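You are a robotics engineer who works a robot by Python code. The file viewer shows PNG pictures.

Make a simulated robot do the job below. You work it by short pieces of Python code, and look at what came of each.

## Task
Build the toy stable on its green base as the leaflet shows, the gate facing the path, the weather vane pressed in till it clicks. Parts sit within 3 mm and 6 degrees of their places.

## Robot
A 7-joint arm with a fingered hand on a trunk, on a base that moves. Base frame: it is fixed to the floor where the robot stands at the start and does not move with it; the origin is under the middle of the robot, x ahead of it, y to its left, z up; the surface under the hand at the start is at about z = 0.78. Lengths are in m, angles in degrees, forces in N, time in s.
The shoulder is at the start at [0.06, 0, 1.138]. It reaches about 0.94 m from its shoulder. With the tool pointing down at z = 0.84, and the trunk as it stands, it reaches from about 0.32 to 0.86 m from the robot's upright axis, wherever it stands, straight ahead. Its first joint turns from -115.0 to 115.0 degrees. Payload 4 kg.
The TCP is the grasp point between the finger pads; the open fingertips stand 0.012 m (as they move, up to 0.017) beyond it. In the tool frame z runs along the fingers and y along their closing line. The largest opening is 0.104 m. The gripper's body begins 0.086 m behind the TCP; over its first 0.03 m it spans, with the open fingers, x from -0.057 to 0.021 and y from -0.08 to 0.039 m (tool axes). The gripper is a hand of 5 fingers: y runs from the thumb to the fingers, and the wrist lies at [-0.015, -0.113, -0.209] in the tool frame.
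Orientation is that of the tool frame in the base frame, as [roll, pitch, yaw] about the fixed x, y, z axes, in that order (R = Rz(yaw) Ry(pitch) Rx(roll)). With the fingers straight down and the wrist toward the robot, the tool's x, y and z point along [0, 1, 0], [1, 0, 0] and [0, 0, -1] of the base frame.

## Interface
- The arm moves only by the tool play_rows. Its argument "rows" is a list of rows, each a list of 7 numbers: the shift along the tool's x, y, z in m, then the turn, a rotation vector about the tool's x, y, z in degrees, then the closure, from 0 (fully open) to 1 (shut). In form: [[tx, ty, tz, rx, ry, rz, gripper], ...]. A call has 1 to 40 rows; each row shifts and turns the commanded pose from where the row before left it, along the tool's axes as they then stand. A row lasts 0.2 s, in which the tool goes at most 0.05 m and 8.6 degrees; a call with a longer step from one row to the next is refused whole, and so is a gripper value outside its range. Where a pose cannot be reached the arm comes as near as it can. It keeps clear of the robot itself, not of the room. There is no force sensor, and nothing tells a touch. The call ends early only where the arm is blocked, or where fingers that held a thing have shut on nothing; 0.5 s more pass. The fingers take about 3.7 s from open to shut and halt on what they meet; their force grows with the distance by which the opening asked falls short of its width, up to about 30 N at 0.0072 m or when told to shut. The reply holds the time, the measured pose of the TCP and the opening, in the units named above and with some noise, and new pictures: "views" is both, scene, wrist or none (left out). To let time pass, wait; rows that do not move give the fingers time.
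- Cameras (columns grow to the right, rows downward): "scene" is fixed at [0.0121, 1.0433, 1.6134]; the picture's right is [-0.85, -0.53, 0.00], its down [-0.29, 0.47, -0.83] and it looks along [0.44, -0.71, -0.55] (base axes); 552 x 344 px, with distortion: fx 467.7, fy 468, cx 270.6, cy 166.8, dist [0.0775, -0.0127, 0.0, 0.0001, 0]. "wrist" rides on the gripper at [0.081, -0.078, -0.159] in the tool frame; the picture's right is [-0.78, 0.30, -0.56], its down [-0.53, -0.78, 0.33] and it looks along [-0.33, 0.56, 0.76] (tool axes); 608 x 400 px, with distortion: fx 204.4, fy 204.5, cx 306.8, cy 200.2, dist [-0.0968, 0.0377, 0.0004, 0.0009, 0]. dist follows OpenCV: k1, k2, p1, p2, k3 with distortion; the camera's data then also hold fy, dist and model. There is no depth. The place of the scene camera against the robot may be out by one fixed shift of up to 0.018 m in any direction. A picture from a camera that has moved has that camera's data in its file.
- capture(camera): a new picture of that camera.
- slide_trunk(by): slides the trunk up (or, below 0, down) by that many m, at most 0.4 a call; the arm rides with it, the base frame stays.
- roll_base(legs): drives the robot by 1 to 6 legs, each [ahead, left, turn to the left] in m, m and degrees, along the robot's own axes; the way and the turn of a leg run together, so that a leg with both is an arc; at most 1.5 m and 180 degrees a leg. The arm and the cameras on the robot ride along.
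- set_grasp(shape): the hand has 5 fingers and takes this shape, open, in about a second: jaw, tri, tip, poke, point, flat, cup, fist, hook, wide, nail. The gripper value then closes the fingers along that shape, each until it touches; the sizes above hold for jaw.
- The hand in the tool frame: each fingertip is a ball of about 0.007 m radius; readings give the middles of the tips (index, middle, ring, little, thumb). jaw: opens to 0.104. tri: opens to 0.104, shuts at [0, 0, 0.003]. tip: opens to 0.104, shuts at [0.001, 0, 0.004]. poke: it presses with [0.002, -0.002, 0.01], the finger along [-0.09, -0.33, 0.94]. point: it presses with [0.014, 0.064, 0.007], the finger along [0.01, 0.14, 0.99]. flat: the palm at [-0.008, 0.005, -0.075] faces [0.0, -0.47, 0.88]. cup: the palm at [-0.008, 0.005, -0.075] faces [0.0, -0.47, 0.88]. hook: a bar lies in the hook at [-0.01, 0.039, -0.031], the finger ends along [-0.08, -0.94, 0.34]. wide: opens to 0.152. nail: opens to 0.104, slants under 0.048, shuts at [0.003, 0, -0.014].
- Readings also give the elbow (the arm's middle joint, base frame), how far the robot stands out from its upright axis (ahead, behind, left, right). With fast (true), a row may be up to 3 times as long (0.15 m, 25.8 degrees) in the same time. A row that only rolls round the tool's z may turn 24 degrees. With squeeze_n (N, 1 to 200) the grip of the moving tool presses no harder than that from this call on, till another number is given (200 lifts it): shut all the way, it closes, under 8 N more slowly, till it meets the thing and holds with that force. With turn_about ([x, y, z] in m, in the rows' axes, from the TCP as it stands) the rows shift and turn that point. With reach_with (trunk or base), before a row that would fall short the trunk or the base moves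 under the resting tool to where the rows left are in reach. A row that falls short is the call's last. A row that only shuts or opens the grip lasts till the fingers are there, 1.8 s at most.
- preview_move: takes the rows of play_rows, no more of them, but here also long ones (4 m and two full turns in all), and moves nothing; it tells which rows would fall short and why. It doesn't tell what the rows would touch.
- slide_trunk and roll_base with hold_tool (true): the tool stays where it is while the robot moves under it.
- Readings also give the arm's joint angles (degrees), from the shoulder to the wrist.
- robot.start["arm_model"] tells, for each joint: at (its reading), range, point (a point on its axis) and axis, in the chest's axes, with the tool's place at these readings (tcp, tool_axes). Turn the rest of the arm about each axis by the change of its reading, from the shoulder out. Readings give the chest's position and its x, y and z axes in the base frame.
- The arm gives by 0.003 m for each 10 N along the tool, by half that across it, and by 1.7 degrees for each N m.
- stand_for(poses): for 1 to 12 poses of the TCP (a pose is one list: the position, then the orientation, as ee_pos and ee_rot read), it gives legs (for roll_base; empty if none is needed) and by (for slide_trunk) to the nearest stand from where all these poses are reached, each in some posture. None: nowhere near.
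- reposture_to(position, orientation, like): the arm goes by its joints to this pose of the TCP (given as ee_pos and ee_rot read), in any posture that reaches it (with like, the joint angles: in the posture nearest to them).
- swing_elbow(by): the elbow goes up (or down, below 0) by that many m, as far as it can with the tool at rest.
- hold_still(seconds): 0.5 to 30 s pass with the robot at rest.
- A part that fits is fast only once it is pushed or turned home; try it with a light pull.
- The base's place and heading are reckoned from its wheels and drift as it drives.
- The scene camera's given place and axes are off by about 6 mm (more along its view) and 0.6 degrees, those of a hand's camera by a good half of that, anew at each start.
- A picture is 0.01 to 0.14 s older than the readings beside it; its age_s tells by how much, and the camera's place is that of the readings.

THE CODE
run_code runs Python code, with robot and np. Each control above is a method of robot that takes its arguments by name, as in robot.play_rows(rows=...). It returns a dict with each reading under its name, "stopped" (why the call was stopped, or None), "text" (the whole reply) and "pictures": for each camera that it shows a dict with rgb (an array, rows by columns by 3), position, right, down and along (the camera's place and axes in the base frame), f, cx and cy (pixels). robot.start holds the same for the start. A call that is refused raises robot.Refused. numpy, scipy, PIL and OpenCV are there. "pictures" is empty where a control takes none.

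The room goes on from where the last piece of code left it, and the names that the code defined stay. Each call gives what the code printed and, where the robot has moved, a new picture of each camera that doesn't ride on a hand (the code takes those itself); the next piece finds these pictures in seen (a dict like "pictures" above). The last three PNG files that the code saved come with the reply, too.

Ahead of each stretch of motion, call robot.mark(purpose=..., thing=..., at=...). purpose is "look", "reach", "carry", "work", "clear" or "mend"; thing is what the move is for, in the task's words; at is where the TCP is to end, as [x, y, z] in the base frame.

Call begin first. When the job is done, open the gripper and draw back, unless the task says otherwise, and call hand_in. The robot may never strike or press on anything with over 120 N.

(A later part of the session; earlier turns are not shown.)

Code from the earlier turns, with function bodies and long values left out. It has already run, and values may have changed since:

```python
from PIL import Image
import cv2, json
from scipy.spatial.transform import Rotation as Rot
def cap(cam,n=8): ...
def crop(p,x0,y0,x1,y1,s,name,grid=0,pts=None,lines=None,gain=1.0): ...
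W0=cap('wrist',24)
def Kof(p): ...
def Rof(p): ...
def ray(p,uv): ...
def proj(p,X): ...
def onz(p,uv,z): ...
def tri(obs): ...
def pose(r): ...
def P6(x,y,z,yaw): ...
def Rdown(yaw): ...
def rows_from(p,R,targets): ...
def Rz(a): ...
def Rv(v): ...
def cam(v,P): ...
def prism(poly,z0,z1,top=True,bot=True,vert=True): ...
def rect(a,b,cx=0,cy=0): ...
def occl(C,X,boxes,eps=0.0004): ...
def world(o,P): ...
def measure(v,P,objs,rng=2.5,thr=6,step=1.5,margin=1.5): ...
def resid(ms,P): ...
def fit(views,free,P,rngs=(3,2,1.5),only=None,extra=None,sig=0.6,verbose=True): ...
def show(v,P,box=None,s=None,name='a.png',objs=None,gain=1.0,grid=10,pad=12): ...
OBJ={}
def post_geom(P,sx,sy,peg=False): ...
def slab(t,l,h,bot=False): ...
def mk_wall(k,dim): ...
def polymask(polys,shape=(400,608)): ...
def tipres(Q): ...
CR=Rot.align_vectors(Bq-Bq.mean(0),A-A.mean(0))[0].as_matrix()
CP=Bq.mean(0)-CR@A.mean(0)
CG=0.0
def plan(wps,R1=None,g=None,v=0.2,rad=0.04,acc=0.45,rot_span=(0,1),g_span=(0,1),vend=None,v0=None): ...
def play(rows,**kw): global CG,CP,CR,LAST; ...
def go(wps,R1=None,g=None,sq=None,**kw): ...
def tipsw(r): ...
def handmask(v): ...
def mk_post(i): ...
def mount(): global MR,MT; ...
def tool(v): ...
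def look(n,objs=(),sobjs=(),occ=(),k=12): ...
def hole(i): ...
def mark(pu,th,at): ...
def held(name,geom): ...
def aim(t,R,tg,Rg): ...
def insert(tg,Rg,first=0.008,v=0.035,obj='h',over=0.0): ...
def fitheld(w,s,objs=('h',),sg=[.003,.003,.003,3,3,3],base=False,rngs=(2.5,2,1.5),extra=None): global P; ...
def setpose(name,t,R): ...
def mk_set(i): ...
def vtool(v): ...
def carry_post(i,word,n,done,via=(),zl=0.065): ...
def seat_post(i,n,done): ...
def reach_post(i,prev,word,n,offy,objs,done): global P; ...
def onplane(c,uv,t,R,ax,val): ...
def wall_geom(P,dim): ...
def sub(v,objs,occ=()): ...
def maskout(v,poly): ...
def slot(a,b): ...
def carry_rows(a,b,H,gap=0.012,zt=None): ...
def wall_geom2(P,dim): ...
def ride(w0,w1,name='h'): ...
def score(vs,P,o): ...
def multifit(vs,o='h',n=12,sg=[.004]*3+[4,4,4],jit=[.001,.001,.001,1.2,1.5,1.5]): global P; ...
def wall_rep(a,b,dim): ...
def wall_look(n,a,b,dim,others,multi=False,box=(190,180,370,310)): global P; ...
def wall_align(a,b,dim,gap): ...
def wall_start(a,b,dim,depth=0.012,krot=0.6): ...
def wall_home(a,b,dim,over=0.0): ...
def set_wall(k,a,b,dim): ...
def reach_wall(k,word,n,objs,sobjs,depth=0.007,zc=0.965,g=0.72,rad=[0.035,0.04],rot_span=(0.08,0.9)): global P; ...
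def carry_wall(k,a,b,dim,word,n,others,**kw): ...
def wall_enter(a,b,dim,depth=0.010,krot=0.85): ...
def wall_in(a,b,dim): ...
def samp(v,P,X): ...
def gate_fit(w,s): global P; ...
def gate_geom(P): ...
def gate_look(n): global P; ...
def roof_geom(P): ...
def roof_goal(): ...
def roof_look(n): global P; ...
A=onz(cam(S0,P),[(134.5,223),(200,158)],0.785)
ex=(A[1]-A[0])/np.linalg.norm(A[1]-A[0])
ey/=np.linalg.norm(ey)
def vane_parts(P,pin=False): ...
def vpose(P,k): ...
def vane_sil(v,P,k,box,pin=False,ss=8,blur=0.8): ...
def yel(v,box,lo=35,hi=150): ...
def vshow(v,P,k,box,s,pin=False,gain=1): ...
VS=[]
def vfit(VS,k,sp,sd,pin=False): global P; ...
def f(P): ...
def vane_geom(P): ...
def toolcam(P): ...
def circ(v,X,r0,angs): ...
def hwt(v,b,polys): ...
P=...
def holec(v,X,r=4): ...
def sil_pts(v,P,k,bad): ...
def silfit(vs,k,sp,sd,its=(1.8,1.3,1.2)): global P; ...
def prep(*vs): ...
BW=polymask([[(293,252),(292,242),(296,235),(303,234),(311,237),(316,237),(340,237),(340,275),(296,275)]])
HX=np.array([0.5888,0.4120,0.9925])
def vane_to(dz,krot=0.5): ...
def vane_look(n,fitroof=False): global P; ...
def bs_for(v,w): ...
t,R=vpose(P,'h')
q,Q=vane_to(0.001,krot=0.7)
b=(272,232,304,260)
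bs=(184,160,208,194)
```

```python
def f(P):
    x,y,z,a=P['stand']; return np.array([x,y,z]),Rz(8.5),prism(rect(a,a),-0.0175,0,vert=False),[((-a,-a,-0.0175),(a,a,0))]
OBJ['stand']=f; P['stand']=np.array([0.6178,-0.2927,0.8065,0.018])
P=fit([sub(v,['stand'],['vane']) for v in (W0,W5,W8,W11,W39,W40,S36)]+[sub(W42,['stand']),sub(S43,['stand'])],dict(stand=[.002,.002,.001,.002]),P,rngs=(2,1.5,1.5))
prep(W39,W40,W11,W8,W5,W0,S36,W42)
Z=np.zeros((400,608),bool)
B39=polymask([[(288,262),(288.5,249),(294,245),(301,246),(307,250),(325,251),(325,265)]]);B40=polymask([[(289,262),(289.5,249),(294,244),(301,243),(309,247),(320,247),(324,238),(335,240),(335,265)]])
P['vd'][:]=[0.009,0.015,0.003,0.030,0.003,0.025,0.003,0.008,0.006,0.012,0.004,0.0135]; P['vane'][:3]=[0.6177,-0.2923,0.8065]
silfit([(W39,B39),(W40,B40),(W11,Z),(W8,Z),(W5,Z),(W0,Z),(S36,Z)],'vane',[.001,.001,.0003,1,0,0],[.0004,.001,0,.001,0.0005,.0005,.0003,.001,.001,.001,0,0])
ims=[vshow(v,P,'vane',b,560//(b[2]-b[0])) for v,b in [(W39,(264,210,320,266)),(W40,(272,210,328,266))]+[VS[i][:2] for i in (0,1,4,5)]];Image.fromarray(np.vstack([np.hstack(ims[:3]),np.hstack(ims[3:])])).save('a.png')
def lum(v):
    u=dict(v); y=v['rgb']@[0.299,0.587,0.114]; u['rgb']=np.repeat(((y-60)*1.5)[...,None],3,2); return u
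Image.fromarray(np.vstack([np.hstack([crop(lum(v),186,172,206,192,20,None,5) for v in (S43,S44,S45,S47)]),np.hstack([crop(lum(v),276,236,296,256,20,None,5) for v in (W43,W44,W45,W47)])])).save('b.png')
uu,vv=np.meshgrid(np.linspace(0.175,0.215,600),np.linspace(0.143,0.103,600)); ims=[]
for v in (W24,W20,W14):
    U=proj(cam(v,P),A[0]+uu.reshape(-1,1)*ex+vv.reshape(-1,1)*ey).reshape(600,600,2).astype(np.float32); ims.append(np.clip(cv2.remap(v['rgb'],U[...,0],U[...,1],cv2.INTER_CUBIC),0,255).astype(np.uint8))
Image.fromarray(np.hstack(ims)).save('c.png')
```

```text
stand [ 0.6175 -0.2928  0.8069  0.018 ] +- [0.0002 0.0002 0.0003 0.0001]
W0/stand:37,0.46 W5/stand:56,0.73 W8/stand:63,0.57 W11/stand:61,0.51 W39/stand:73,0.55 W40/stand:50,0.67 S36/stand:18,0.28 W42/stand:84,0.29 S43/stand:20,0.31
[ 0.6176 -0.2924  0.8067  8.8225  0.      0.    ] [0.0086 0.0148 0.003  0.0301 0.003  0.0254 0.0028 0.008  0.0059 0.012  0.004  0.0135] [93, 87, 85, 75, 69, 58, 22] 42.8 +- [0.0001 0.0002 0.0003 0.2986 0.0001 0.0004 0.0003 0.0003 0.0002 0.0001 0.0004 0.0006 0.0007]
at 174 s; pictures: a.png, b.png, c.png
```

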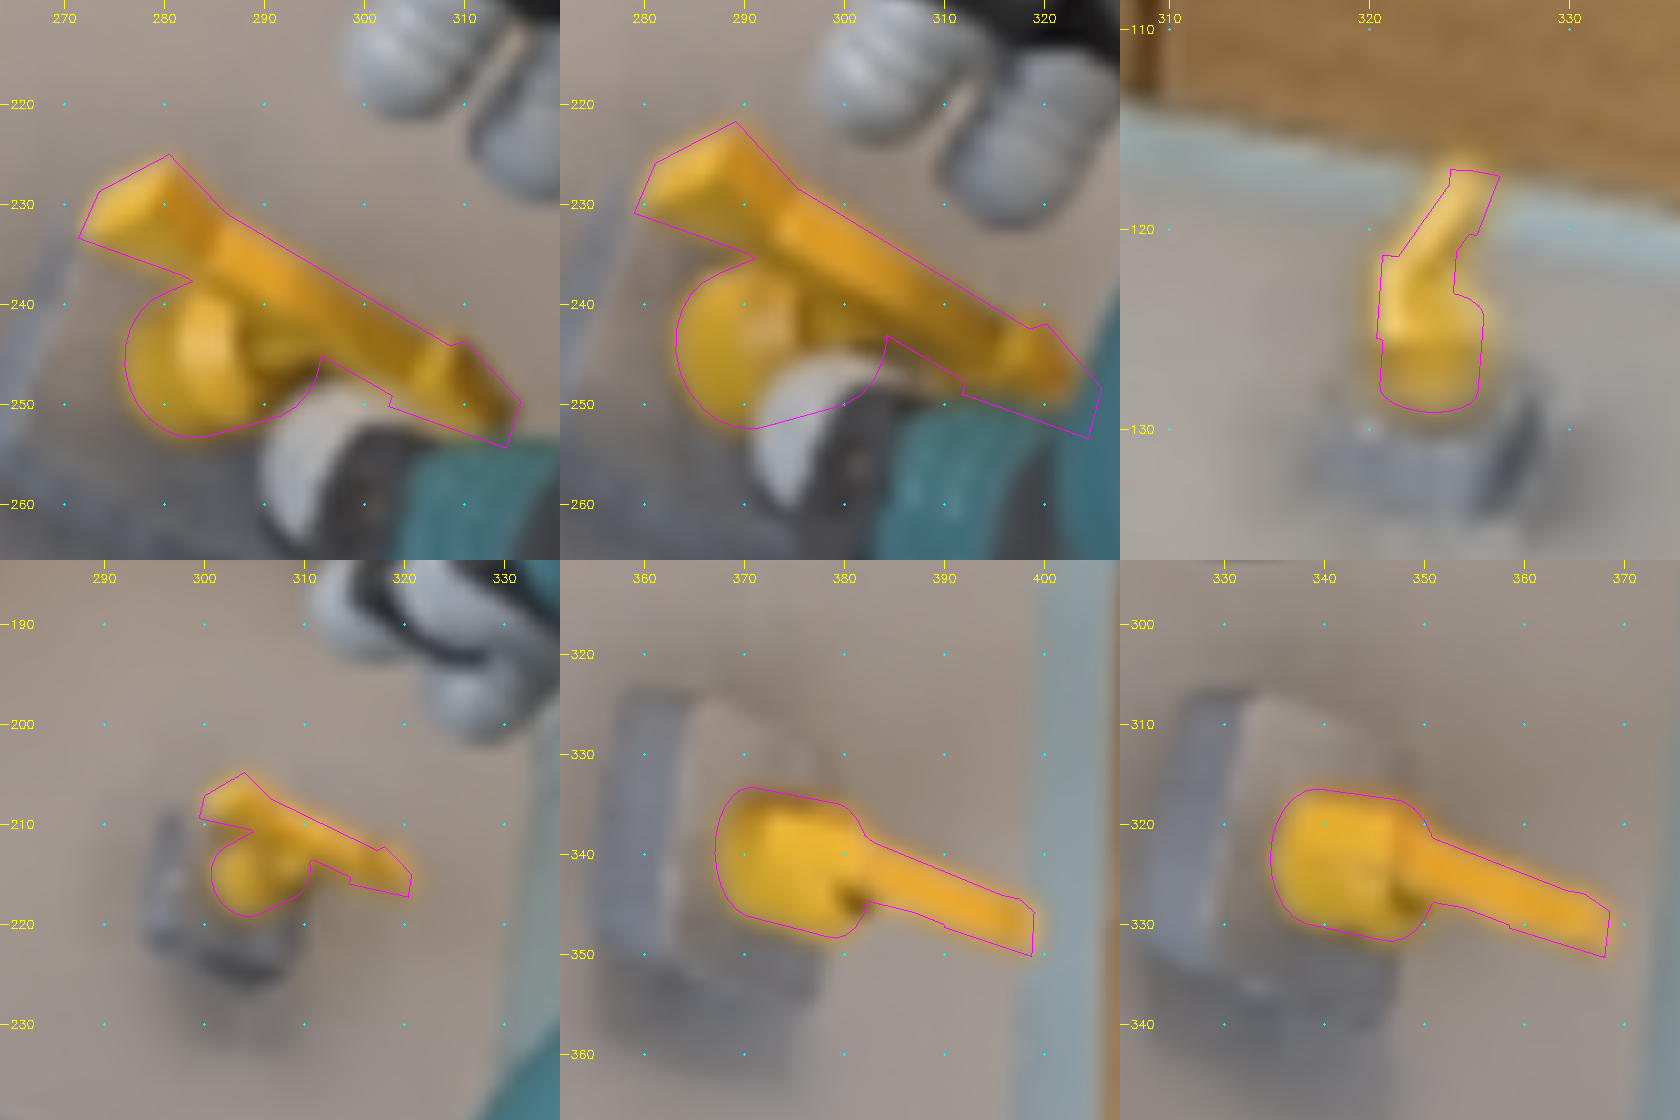

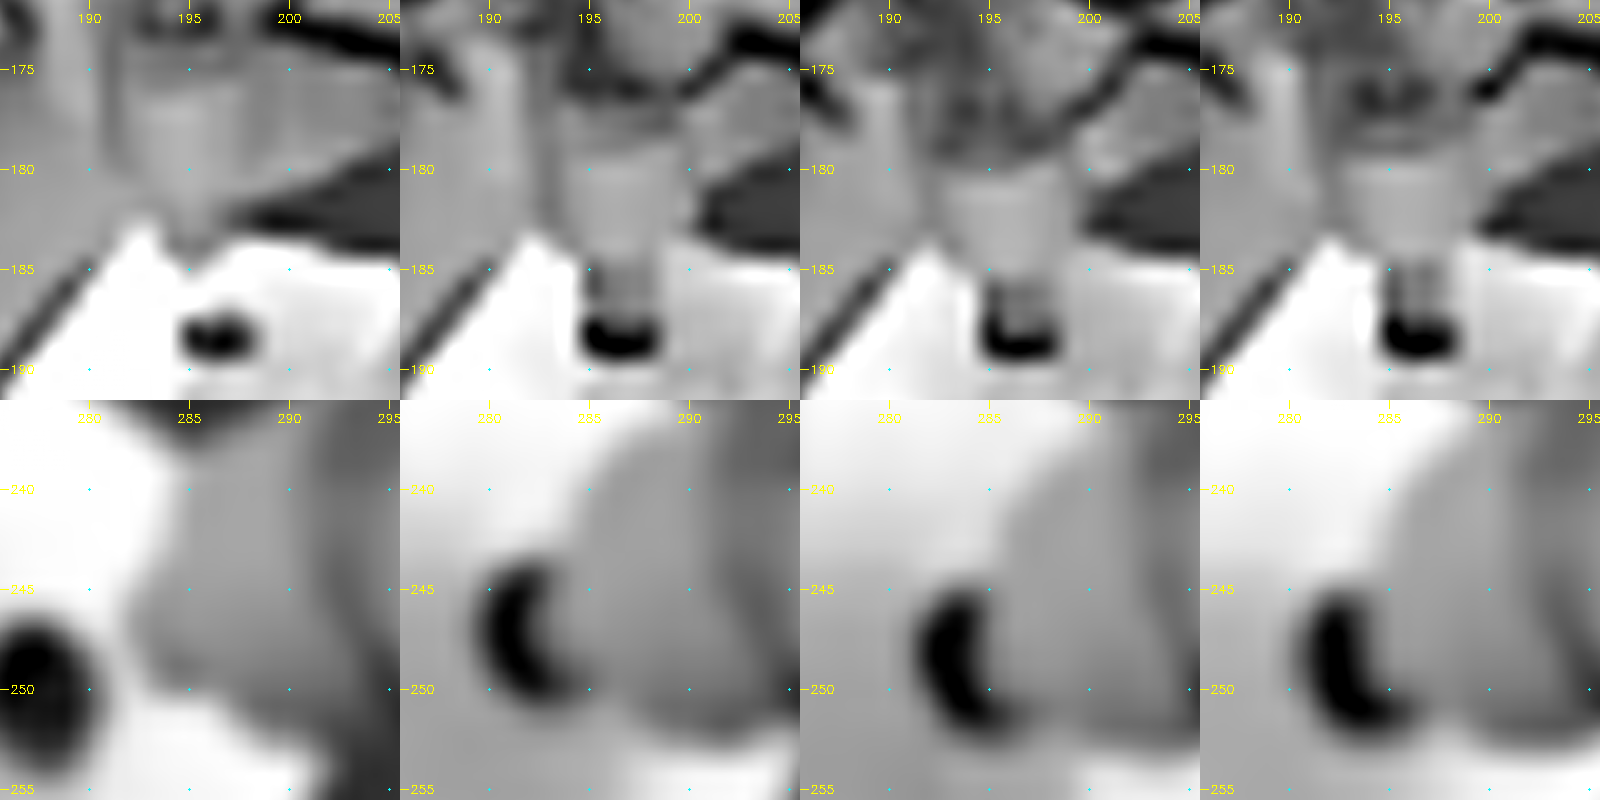

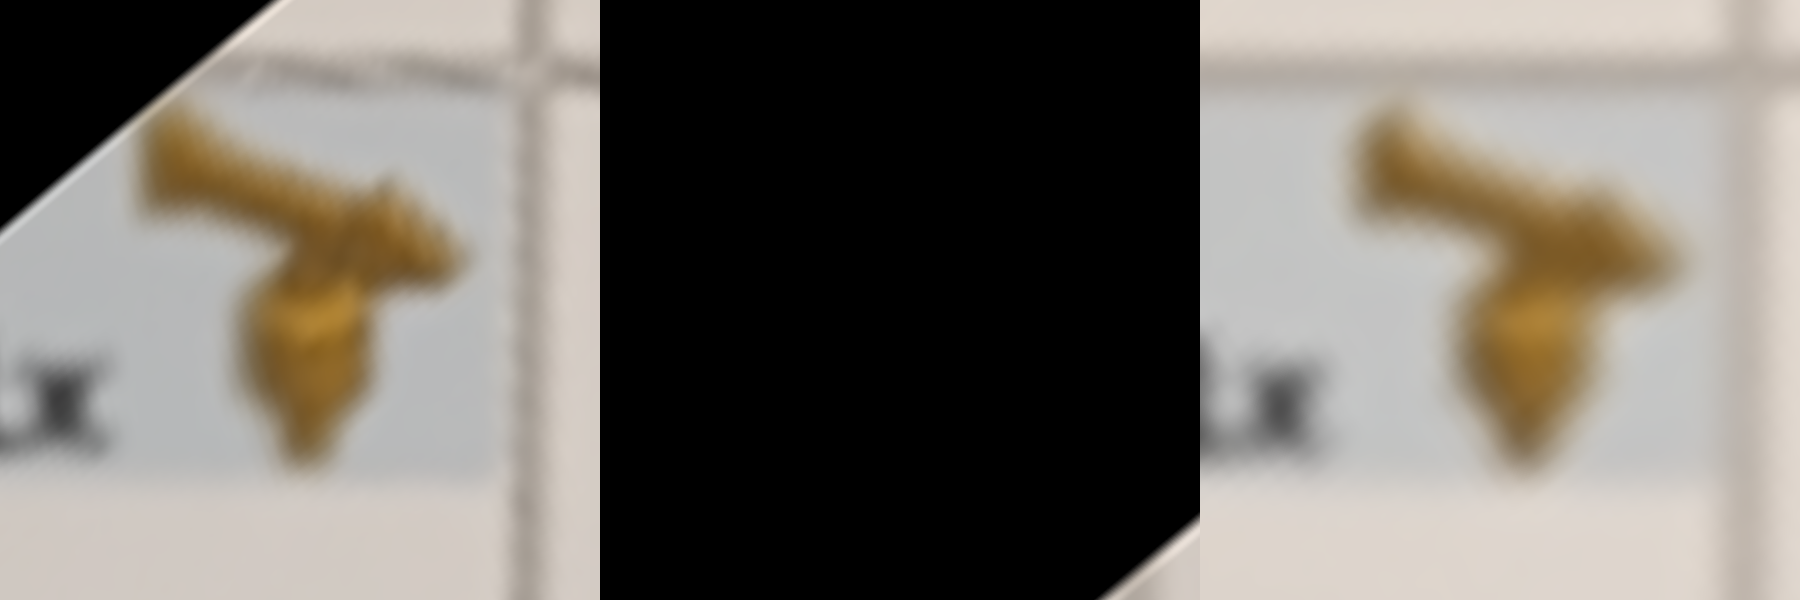

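```python
import inspect
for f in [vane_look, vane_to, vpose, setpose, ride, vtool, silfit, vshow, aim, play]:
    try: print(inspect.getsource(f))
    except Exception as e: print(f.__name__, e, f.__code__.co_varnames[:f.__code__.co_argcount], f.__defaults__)
print(P['h'], P['vd'], P['rf'], HX, CP, CG)
```

```text
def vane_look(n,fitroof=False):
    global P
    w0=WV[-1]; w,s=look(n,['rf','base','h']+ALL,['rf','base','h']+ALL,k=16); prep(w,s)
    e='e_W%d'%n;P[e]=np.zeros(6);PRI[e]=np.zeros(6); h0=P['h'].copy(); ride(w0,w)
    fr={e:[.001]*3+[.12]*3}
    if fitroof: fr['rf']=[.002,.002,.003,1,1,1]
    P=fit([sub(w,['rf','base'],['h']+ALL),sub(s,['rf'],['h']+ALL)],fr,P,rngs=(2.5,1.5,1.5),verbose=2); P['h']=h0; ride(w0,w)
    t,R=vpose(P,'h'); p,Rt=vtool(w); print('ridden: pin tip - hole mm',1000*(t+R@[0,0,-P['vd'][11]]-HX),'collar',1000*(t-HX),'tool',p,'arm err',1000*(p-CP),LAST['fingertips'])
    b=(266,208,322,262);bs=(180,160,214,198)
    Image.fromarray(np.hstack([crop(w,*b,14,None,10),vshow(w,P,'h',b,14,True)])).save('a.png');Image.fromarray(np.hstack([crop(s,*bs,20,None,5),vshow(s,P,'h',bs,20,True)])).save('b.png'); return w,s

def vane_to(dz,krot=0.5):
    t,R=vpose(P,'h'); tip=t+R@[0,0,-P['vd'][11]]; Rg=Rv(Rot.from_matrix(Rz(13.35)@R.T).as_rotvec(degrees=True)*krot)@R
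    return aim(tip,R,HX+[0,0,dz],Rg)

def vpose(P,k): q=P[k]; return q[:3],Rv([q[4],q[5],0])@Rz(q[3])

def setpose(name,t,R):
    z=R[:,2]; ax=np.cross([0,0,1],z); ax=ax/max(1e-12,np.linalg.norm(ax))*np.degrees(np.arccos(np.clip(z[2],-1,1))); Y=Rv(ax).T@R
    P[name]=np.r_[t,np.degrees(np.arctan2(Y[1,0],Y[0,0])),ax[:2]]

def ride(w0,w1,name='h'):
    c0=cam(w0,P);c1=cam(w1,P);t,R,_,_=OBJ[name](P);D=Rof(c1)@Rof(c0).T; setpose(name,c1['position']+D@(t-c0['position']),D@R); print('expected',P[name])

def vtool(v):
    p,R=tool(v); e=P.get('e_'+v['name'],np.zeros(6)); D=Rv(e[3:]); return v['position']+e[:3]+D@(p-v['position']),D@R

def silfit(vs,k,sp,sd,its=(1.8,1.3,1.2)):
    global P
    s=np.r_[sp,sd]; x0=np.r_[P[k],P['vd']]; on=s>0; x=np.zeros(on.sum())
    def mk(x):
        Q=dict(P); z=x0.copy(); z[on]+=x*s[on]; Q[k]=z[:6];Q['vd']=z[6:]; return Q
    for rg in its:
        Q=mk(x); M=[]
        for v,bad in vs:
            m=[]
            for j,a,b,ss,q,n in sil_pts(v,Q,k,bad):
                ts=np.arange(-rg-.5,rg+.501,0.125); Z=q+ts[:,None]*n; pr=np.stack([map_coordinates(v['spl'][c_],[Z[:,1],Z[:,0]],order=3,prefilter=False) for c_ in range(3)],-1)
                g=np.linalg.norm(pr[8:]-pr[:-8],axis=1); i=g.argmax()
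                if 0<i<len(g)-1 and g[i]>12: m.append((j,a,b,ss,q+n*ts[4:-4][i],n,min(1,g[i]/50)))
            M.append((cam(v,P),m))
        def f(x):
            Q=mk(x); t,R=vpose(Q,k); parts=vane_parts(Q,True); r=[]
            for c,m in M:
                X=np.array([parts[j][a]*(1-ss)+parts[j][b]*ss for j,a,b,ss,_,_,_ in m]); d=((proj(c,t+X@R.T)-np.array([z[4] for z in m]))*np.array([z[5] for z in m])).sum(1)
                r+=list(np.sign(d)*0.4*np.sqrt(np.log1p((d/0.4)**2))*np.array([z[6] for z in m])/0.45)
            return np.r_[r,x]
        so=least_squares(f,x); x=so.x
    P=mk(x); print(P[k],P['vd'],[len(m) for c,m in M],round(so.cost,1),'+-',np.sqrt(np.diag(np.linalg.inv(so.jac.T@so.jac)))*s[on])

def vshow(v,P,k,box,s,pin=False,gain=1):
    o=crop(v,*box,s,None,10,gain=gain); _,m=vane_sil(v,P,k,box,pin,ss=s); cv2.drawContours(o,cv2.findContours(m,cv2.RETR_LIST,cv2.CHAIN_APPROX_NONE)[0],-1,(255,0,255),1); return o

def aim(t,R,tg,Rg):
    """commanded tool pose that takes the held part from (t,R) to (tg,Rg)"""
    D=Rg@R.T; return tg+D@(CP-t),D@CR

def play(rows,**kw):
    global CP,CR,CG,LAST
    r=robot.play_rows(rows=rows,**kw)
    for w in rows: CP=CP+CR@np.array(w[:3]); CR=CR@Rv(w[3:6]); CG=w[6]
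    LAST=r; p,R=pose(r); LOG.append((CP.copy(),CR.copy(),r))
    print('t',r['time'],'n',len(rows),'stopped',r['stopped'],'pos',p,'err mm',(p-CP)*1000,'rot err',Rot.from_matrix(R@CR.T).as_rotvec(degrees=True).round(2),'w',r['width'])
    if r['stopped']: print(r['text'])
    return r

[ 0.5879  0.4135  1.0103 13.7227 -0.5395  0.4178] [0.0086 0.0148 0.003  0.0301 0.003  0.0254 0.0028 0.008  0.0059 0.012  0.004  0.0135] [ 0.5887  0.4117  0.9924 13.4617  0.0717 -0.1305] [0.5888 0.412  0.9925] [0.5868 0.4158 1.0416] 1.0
at 174 s; pictures: none, as the robot has not moved
```

```python
np.set_printoptions(precision=4,suppress=True,linewidth=200)
h_old=P['h'].copy()
P['h'][2]-=0.0013
silfit([(W47,BW),(S47,bs_for(S47,W47))],'h',[.002,.002,.002,3,3,3],[0]*12)
t,R=vpose(P,'h'); print('tip-hole',1000*(t+R@[0,0,-P['vd'][11]]-HX),'collar',1000*(t-HX))
b=(266,208,322,262);bs=(180,160,214,198)
Image.fromarray(np.hstack([crop(W47,*b,14,None,10),vshow(W47,P,'h',b,14,True)])).save('a.png');Image.fromarray(np.hstack([crop(S47,*bs,20,None,5),vshow(S47,P,'h',bs,20,True)])).save('b.png')
Image.fromarray(W47['rgb']).resize((1216,800),Image.LANCZOS).save('c.png')
```

```text
[ 0.588   0.4125  1.01   14.6816 -1.4172 -0.3228] [0.0086 0.0148 0.003  0.0301 0.003  0.0254 0.0028 0.008  0.0059 0.012  0.004  0.0135] [74, 29] 11.7 +- [0.0004 0.0002 0.0007 0.9818 0.4923 0.75  ]
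tip-hole [-0.6862  0.1576  4.0518] collar [-0.7622  0.4915 17.5475]
Traceback (most recent call last):
  File "code77", line 8, in <module>
    Image.fromarray(W47['rgb']).resize((1216,800),Image.LANCZOS).save('c.png')
    ~~~~~~~~~~~~~~~^^^^^^^^^^^^
TypeError: Cannot handle this data type: (1, 1, 3), <f4
at 174 s; pictures: a.png, b.png
```

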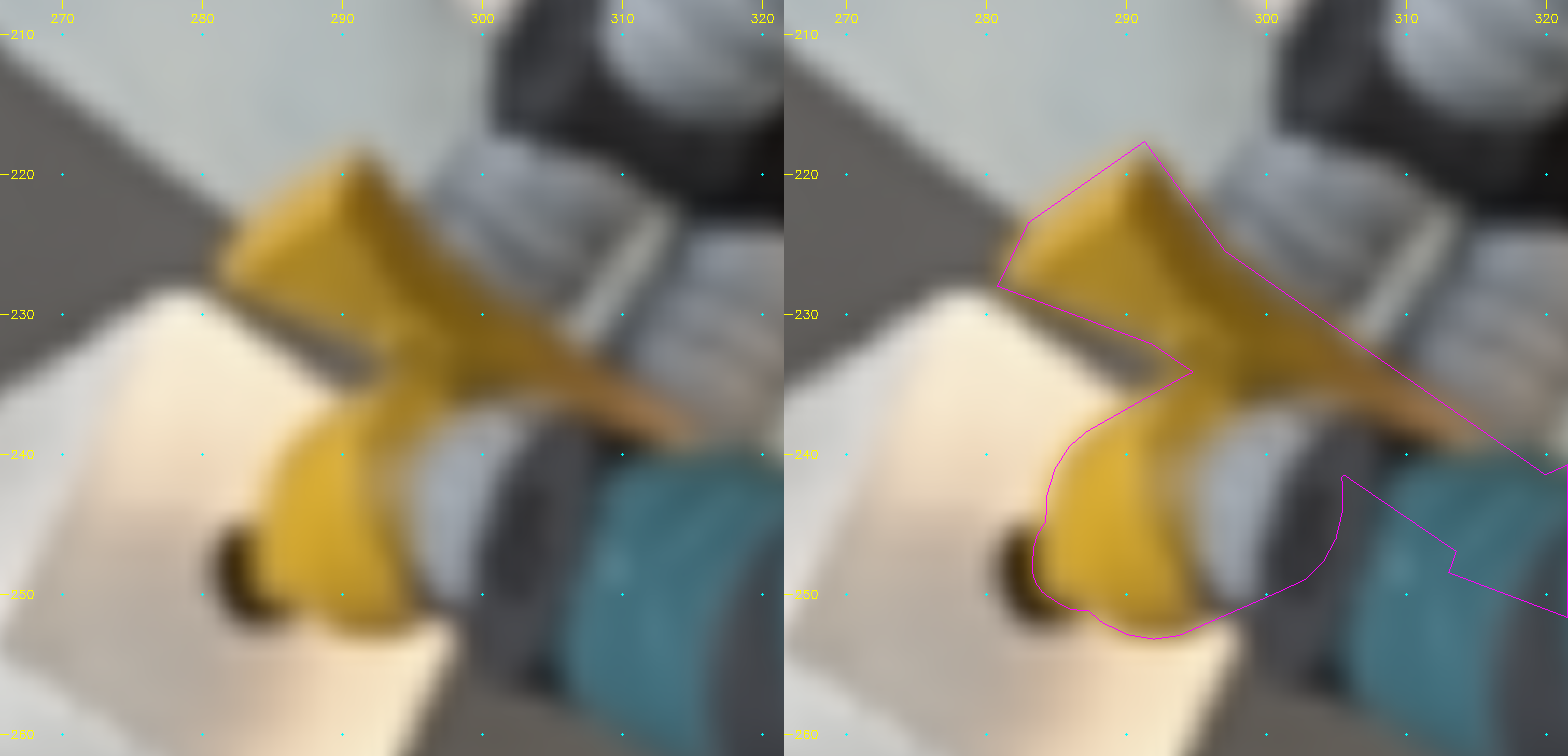

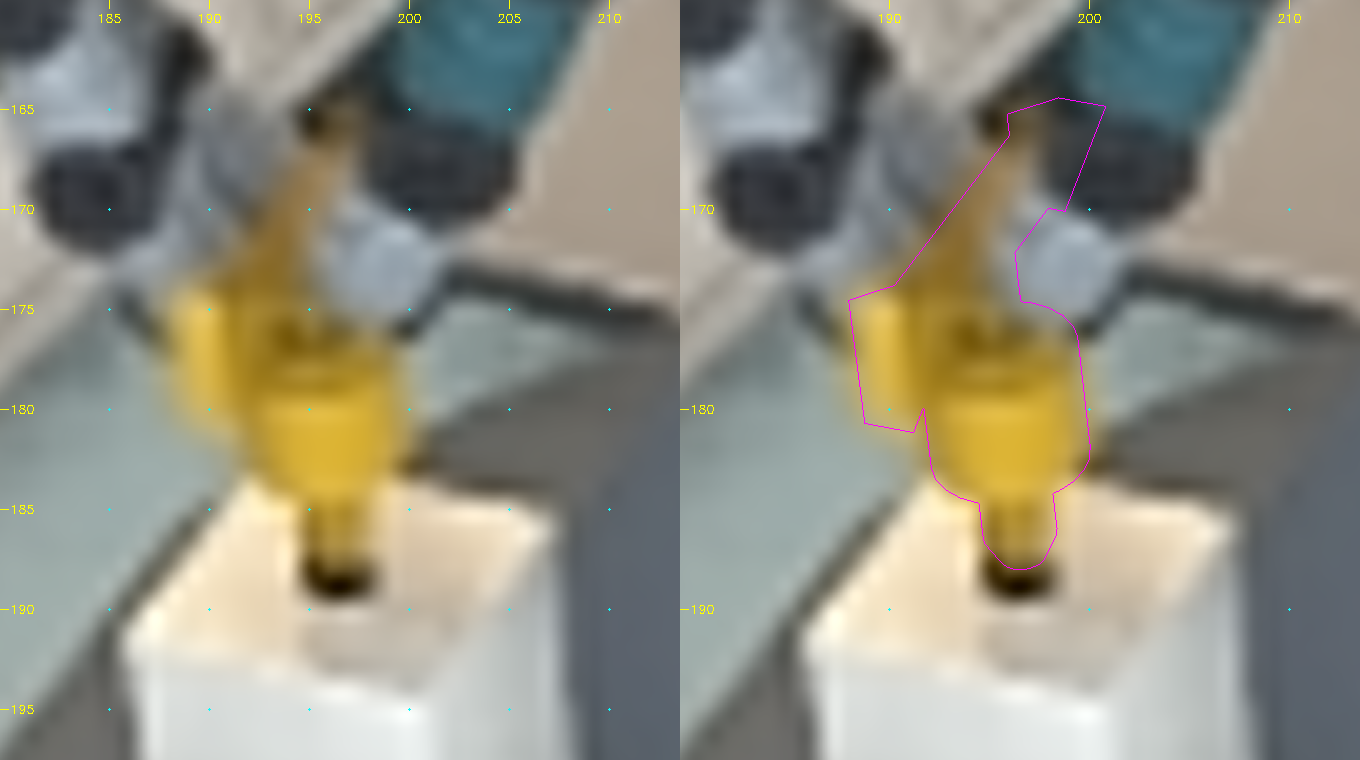

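```python
q1=CP+np.array([-0.0002,0.0007,-0.001]); q2=CP+np.array([-0.0002,0.0007,-0.0052])
mark('carry','weather vane',q2)
wp=[(q1,CR,1.0)]+[(q1+(q2-q1)*s,CR,1.0) for s in (0.35,0.7,1.0)]
play(rows_from(CP,CR,wp))
vane_look(48);
```

```text
t 175.2 n 4 stopped None pos [0.5883 0.417  1.0361] err mm [ 1.7124  0.4712 -0.3063] rot err [-0.02  0.16 -0.23] w 0.0025
tool by camera [0.5869 0.4152 1.0363] err mm [ 0.2855 -1.2936 -0.1332] [-0.03  0.18 -0.21]
expected [ 0.5879  0.4131  1.0043 14.8855 -1.3342 -0.2983]
e_W48 [ 0.0002  0.0008  0.0004 -0.0346 -0.1117 -0.0982] +- [0.0003 0.0003 0.0002 0.0465 0.0542 0.052 ]
W48/rf:373,0.24 W48/base:199,0.13 S48/rf:295,0.34
expected [ 0.5883  0.4135  1.0049 14.786  -1.3694 -0.4076]
ridden: pin tip - hole mm [-0.3637  1.2081 -1.064 ] collar [-0.4598  1.5307 12.4318] tool [0.5873 0.4157 1.0369] arm err [ 0.705  -0.812   0.5098] [[0.0082, 0.0072, 0.0037], [-0.0097, 0.0064, 0.0036], [-0.0248, -0.0035, -0.0657], [-0.0367, -0.0058, -0.0713], [0.0001, -0.0093, 0.0032]]
at 175 s; pictures: scene, a.png, b.png
```

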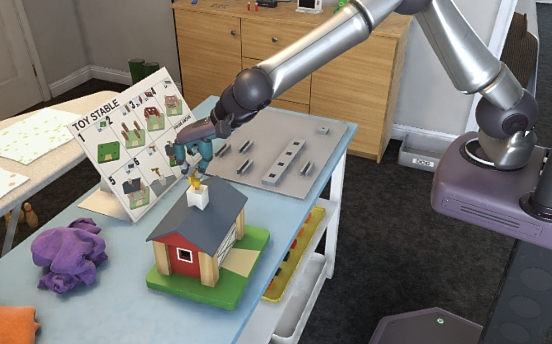

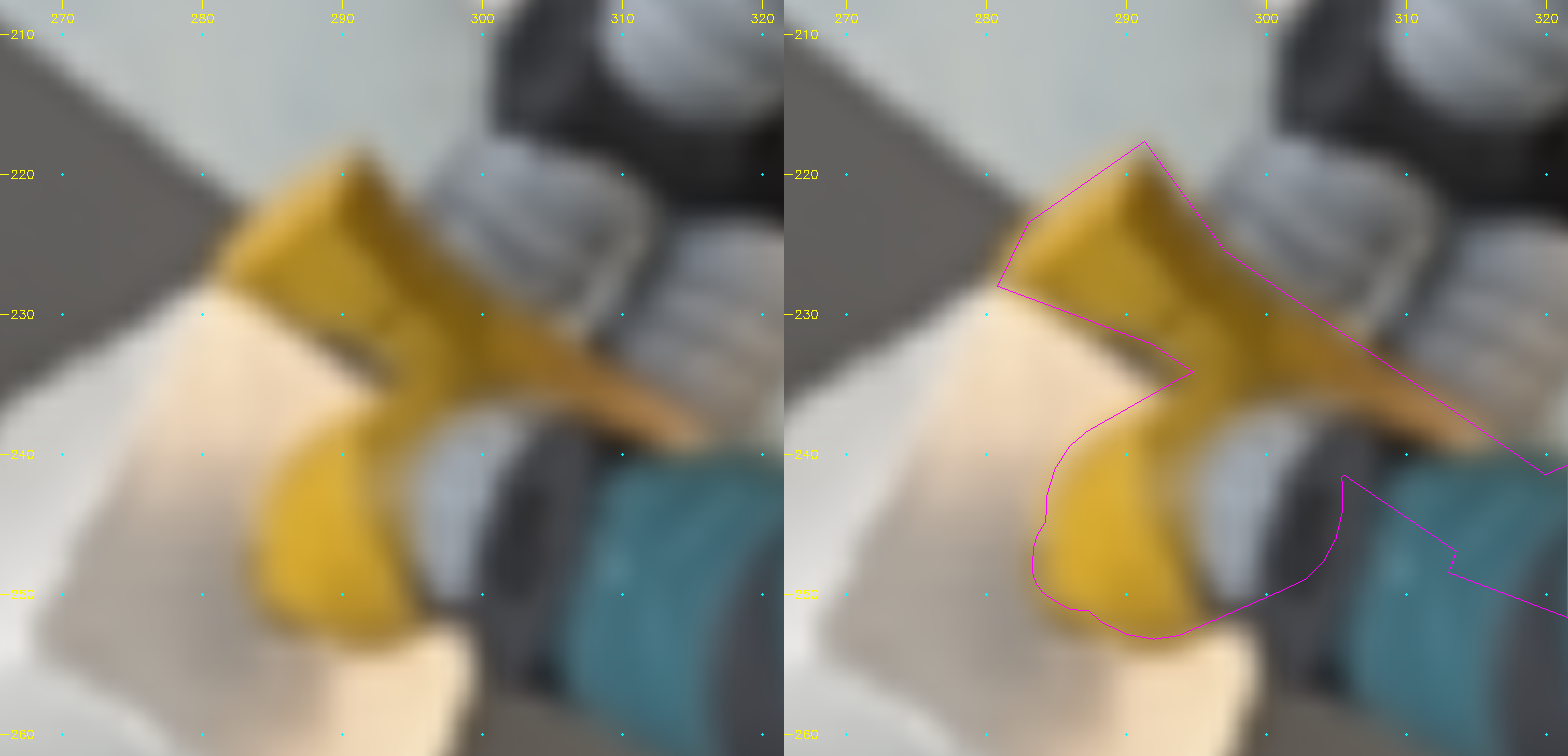

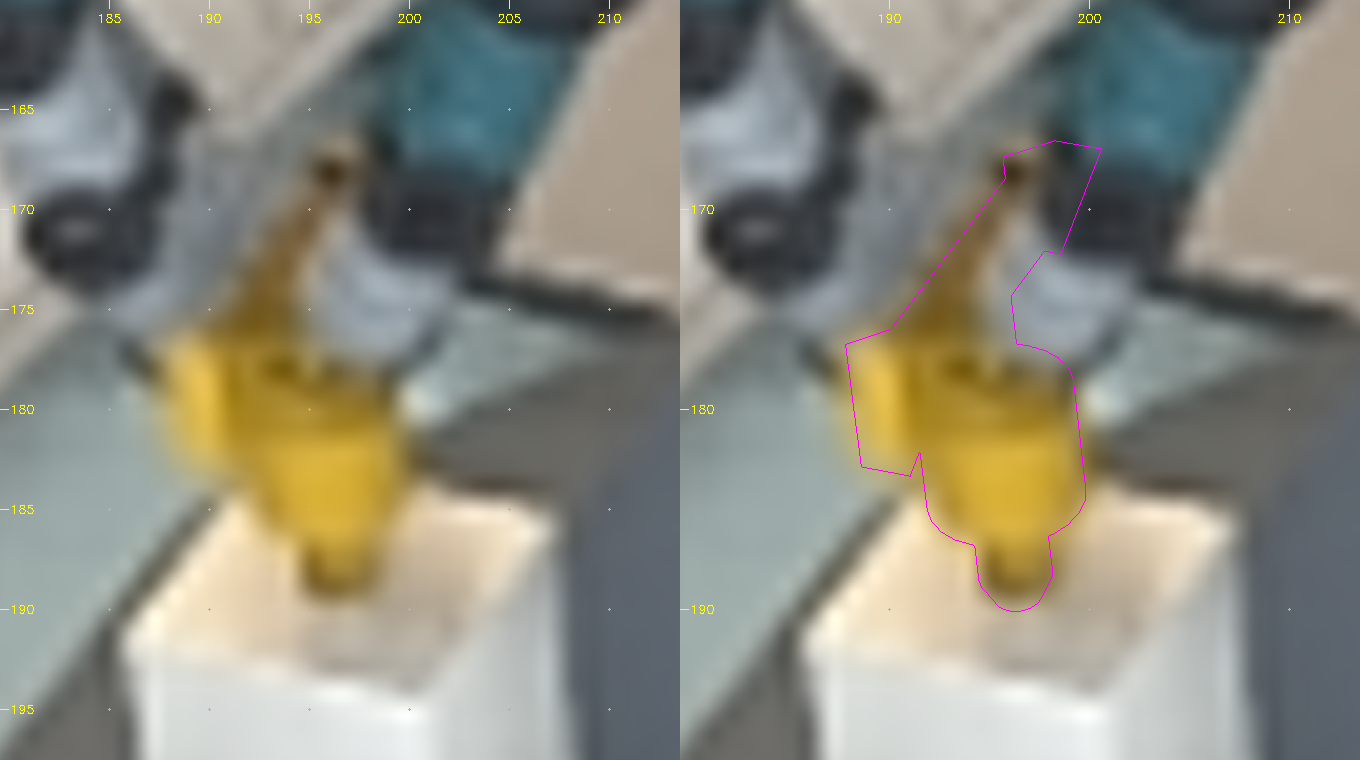

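```python
q0=CP.copy(); q2=CP+np.array([0.0002,-0.0009,-0.008])
mark('work','weather vane',[q2[0],q2[1],1.024])
wp=[(q0+(q2-q0)*s,CR,1.0) for s in (0.2,0.4,0.6,0.8,1.0)]
play(rows_from(CP,CR,wp))
vane_look(49);
```

```text
t 176.5 n 5 stopped None pos [0.5882 0.4162 1.0298] err mm [1.4124 0.5712 1.3937] rot err [ 0.01  0.06 -0.23] w 0.0025
tool by camera [0.5873 0.4158 1.0303] err mm [0.4805 0.1406 1.8928] [-0.04  0.16 -0.29]
expected [ 0.5882  0.4136  0.9983 14.8032 -1.3399 -0.3127]
e_W49 [-0.0001 -0.0004  0.0004 -0.0505 -0.1145 -0.1155] +- [0.0003 0.0003 0.0002 0.0445 0.0536 0.0524]
W49/rf:365,0.22 W49/base:199,0.13 S49/rf:292,0.35
expected [ 0.5884  0.4128  0.999  14.6864 -1.3911 -0.4244]
ridden: pin tip - hole mm [-0.288   0.4894 -6.999 ] collar [-0.388   0.8171  6.4966] tool [0.5874 0.415  1.031 ] arm err [ 0.5887 -0.6016  2.5633] [[0.0082, 0.0072, 0.0037], [-0.0097, 0.0064, 0.0036], [-0.0248, -0.0035, -0.0657], [-0.0367, -0.0058, -0.0713], [0.0001, -0.0093, 0.0032]]
at 177 s; pictures: scene, a.png, b.png
```

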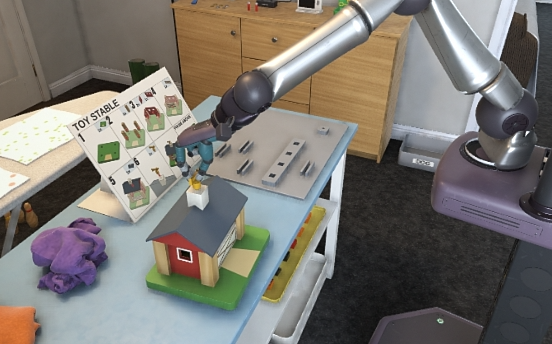

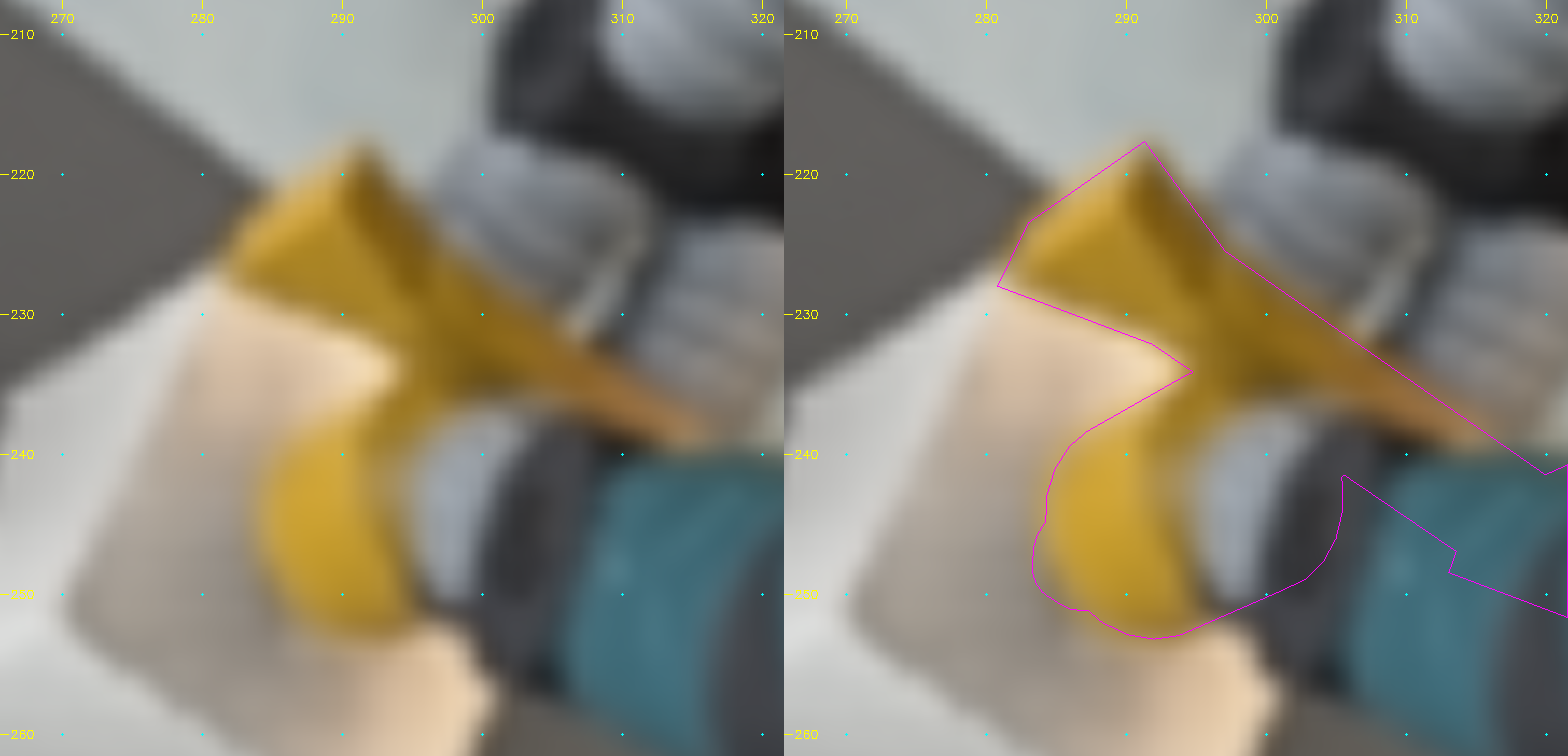

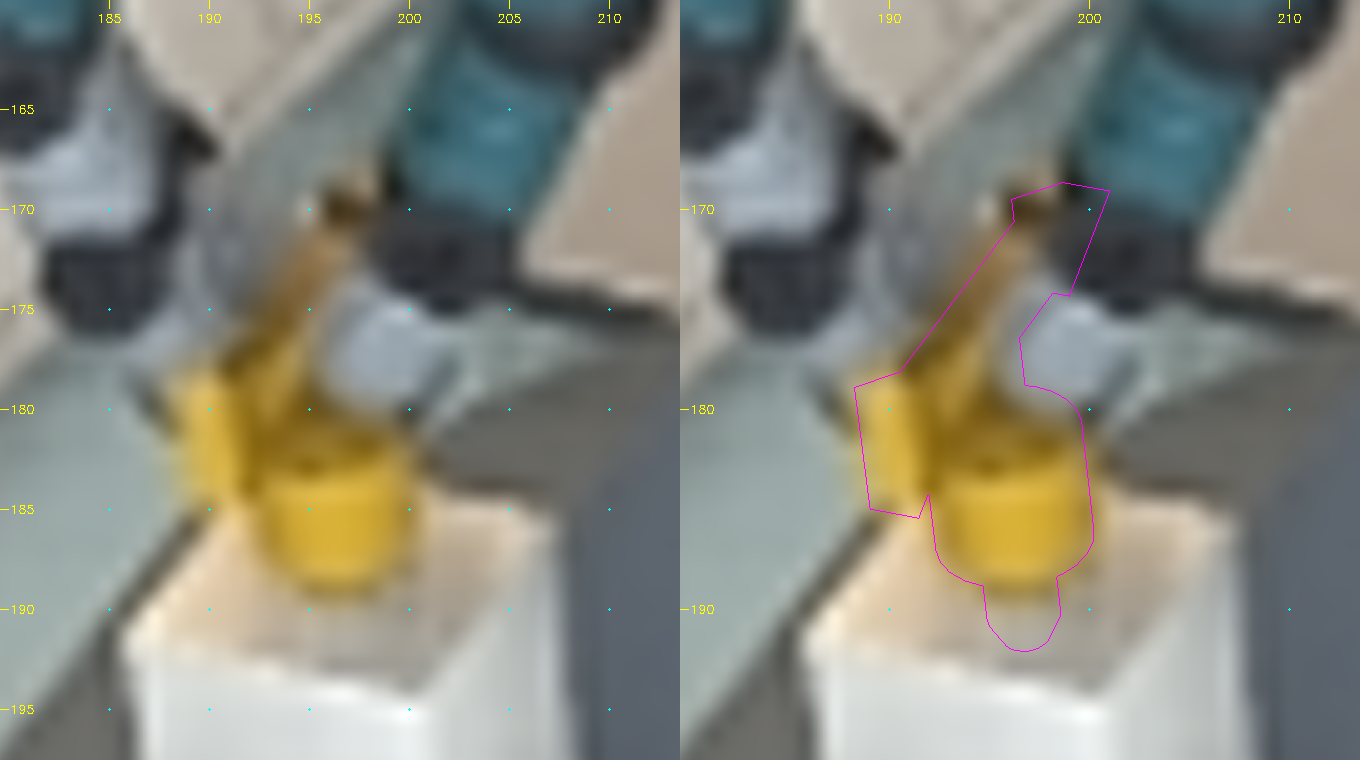

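```python
q0=CP.copy(); q2=np.array([CP[0],CP[1]-0.0003,1.0205])
wp=[(q0+(q2-q0)*s,CR,1.0) for s in (0.2,0.4,0.6,0.8,1.0)]
play(rows_from(CP,CR,wp))
vane_look(50);
```

```text
t 177.8 n 5 stopped None pos [0.589  0.4158 1.0247] err mm [2.2124 0.4712 4.2   ] rot err [ 0.01  0.06 -0.23] w 0.0025
tool by camera [0.5878 0.415  1.0251] err mm [ 0.9803 -0.3065  4.5527] [ 0.01  0.06 -0.28]
expected [ 0.5888  0.4129  0.9931 14.8116 -1.2952 -0.4136]
e_W50 [-0.0005 -0.0003 -0.0001  0.0132 -0.0876 -0.0708] +- [0.0003 0.0003 0.0002 0.0447 0.0541 0.0542]
W50/rf:367,0.20 W50/base:201,0.16 S50/rf:291,0.36
expected [ 0.5885  0.4125  0.9931 14.7397 -1.2826 -0.4996]
ridden: pin tip - hole mm [ -0.1498   0.2038 -12.8962] collar [-0.2675  0.506   0.5999] tool [0.5875 0.4147 1.0251] arm err [ 0.6914 -0.6632  4.5702] [[0.0082, 0.0072, 0.0037], [-0.0097, 0.0064, 0.0036], [-0.0248, -0.0035, -0.0657], [-0.0367, -0.0058, -0.0713], [0.0001, -0.0093, 0.0032]]
at 178 s; pictures: scene, a.png, b.png
```

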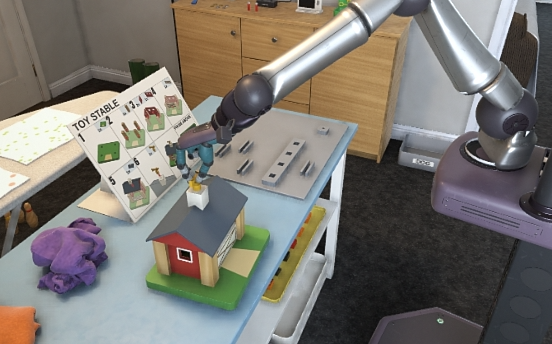

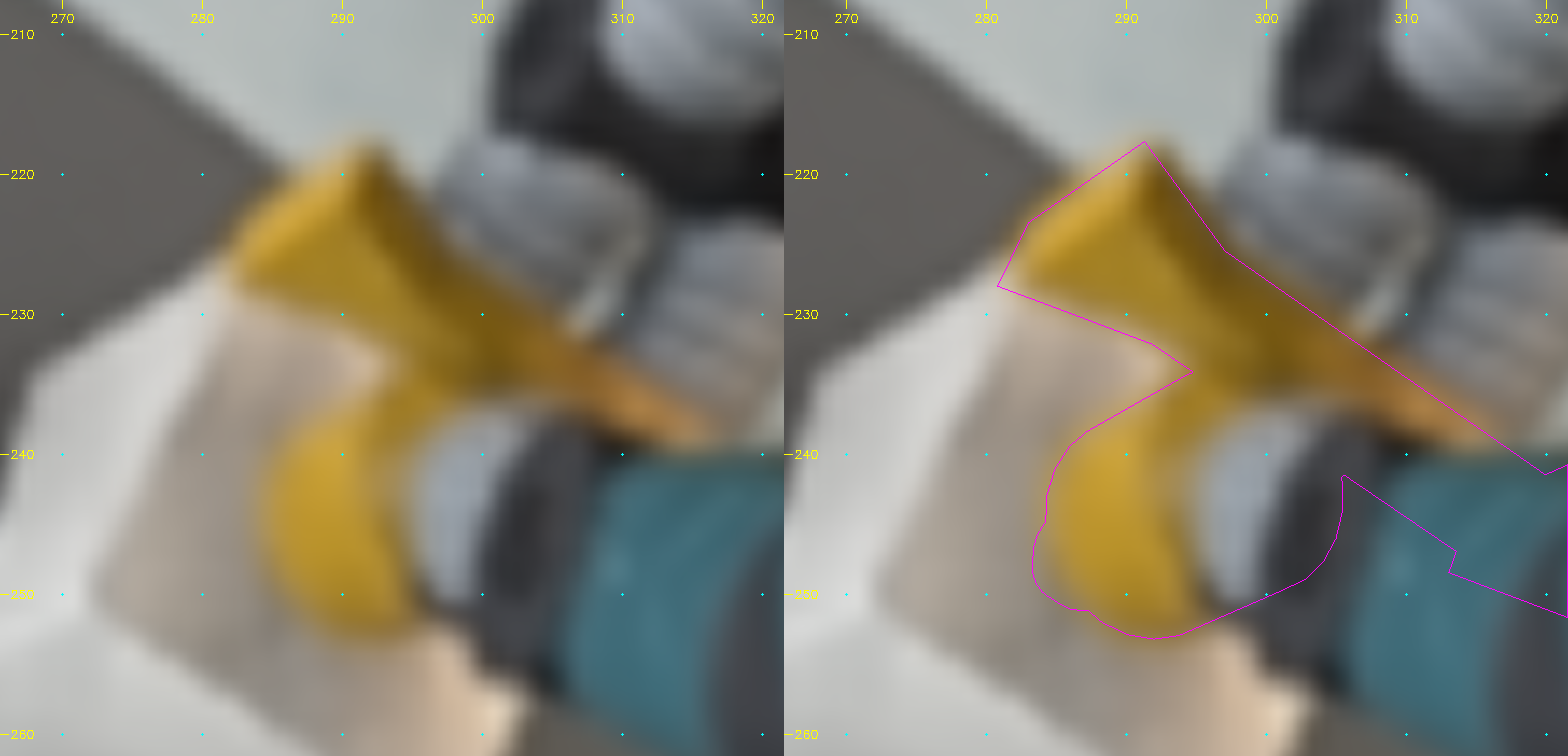

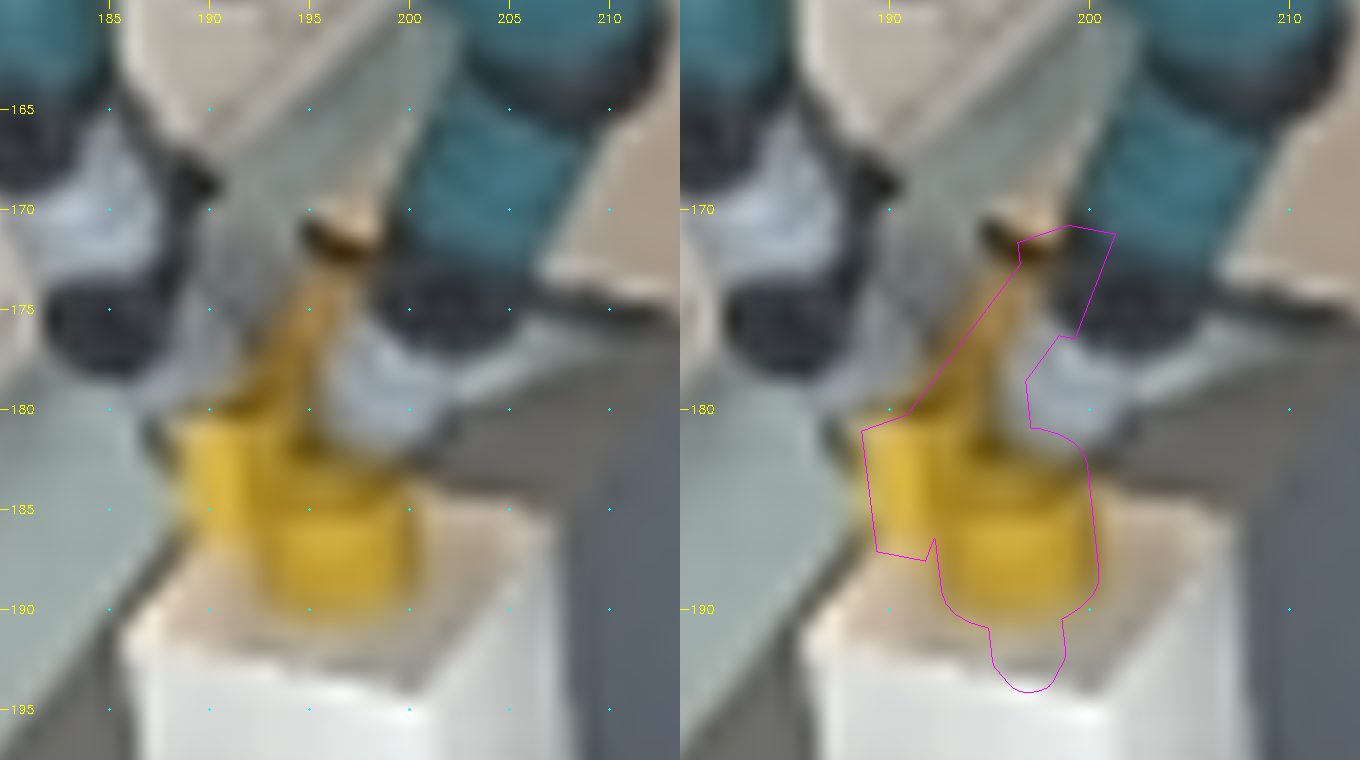

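```python
h50=P['h'].copy()
q0=CP.copy(); q2=np.array([CP[0],CP[1],1.017])
wp=[(q0+(q2-q0)*s,CR,1.0) for s in (0.35,0.7,1.0)]
play(rows_from(CP,CR,wp))
vane_look(51);
```

```text
t 178.5 n 3 stopped None pos [0.5872 0.4151 1.0242] err mm [ 0.4124 -0.2288  7.2   ] rot err [ 0.14  0.   -0.33] w 0.0024
tool by camera [0.5875 0.416  1.0237] err mm [0.7382 0.6694 6.6686] [ 0.12 -0.04 -0.28]
expected [ 0.5886  0.4139  0.9917 14.8087 -1.1835 -0.5137]
e_W51 [-0.0003 -0.0008  0.0003 -0.0461 -0.1371 -0.1118] +- [0.0003 0.0003 0.0002 0.0448 0.0528 0.0528]
W51/rf:365,0.20 W51/base:202,0.14 S51/rf:290,0.35
expected [ 0.5886  0.4128  0.9923 14.6957 -1.2307 -0.6484]
ridden: pin tip - hole mm [ -0.0413   0.4927 -13.6728] collar [-0.194   0.7826 -0.1768] tool [0.5875 0.4149 1.0243] arm err [ 0.6753 -0.4284  7.2994] [[0.0082, 0.0072, 0.0037], [-0.0086, 0.0067, 0.0031], [-0.0248, -0.0035, -0.0657], [-0.0367, -0.0058, -0.0713], [0.0001, -0.0093, 0.0032]]
at 178 s; pictures: scene, a.png, b.png
```

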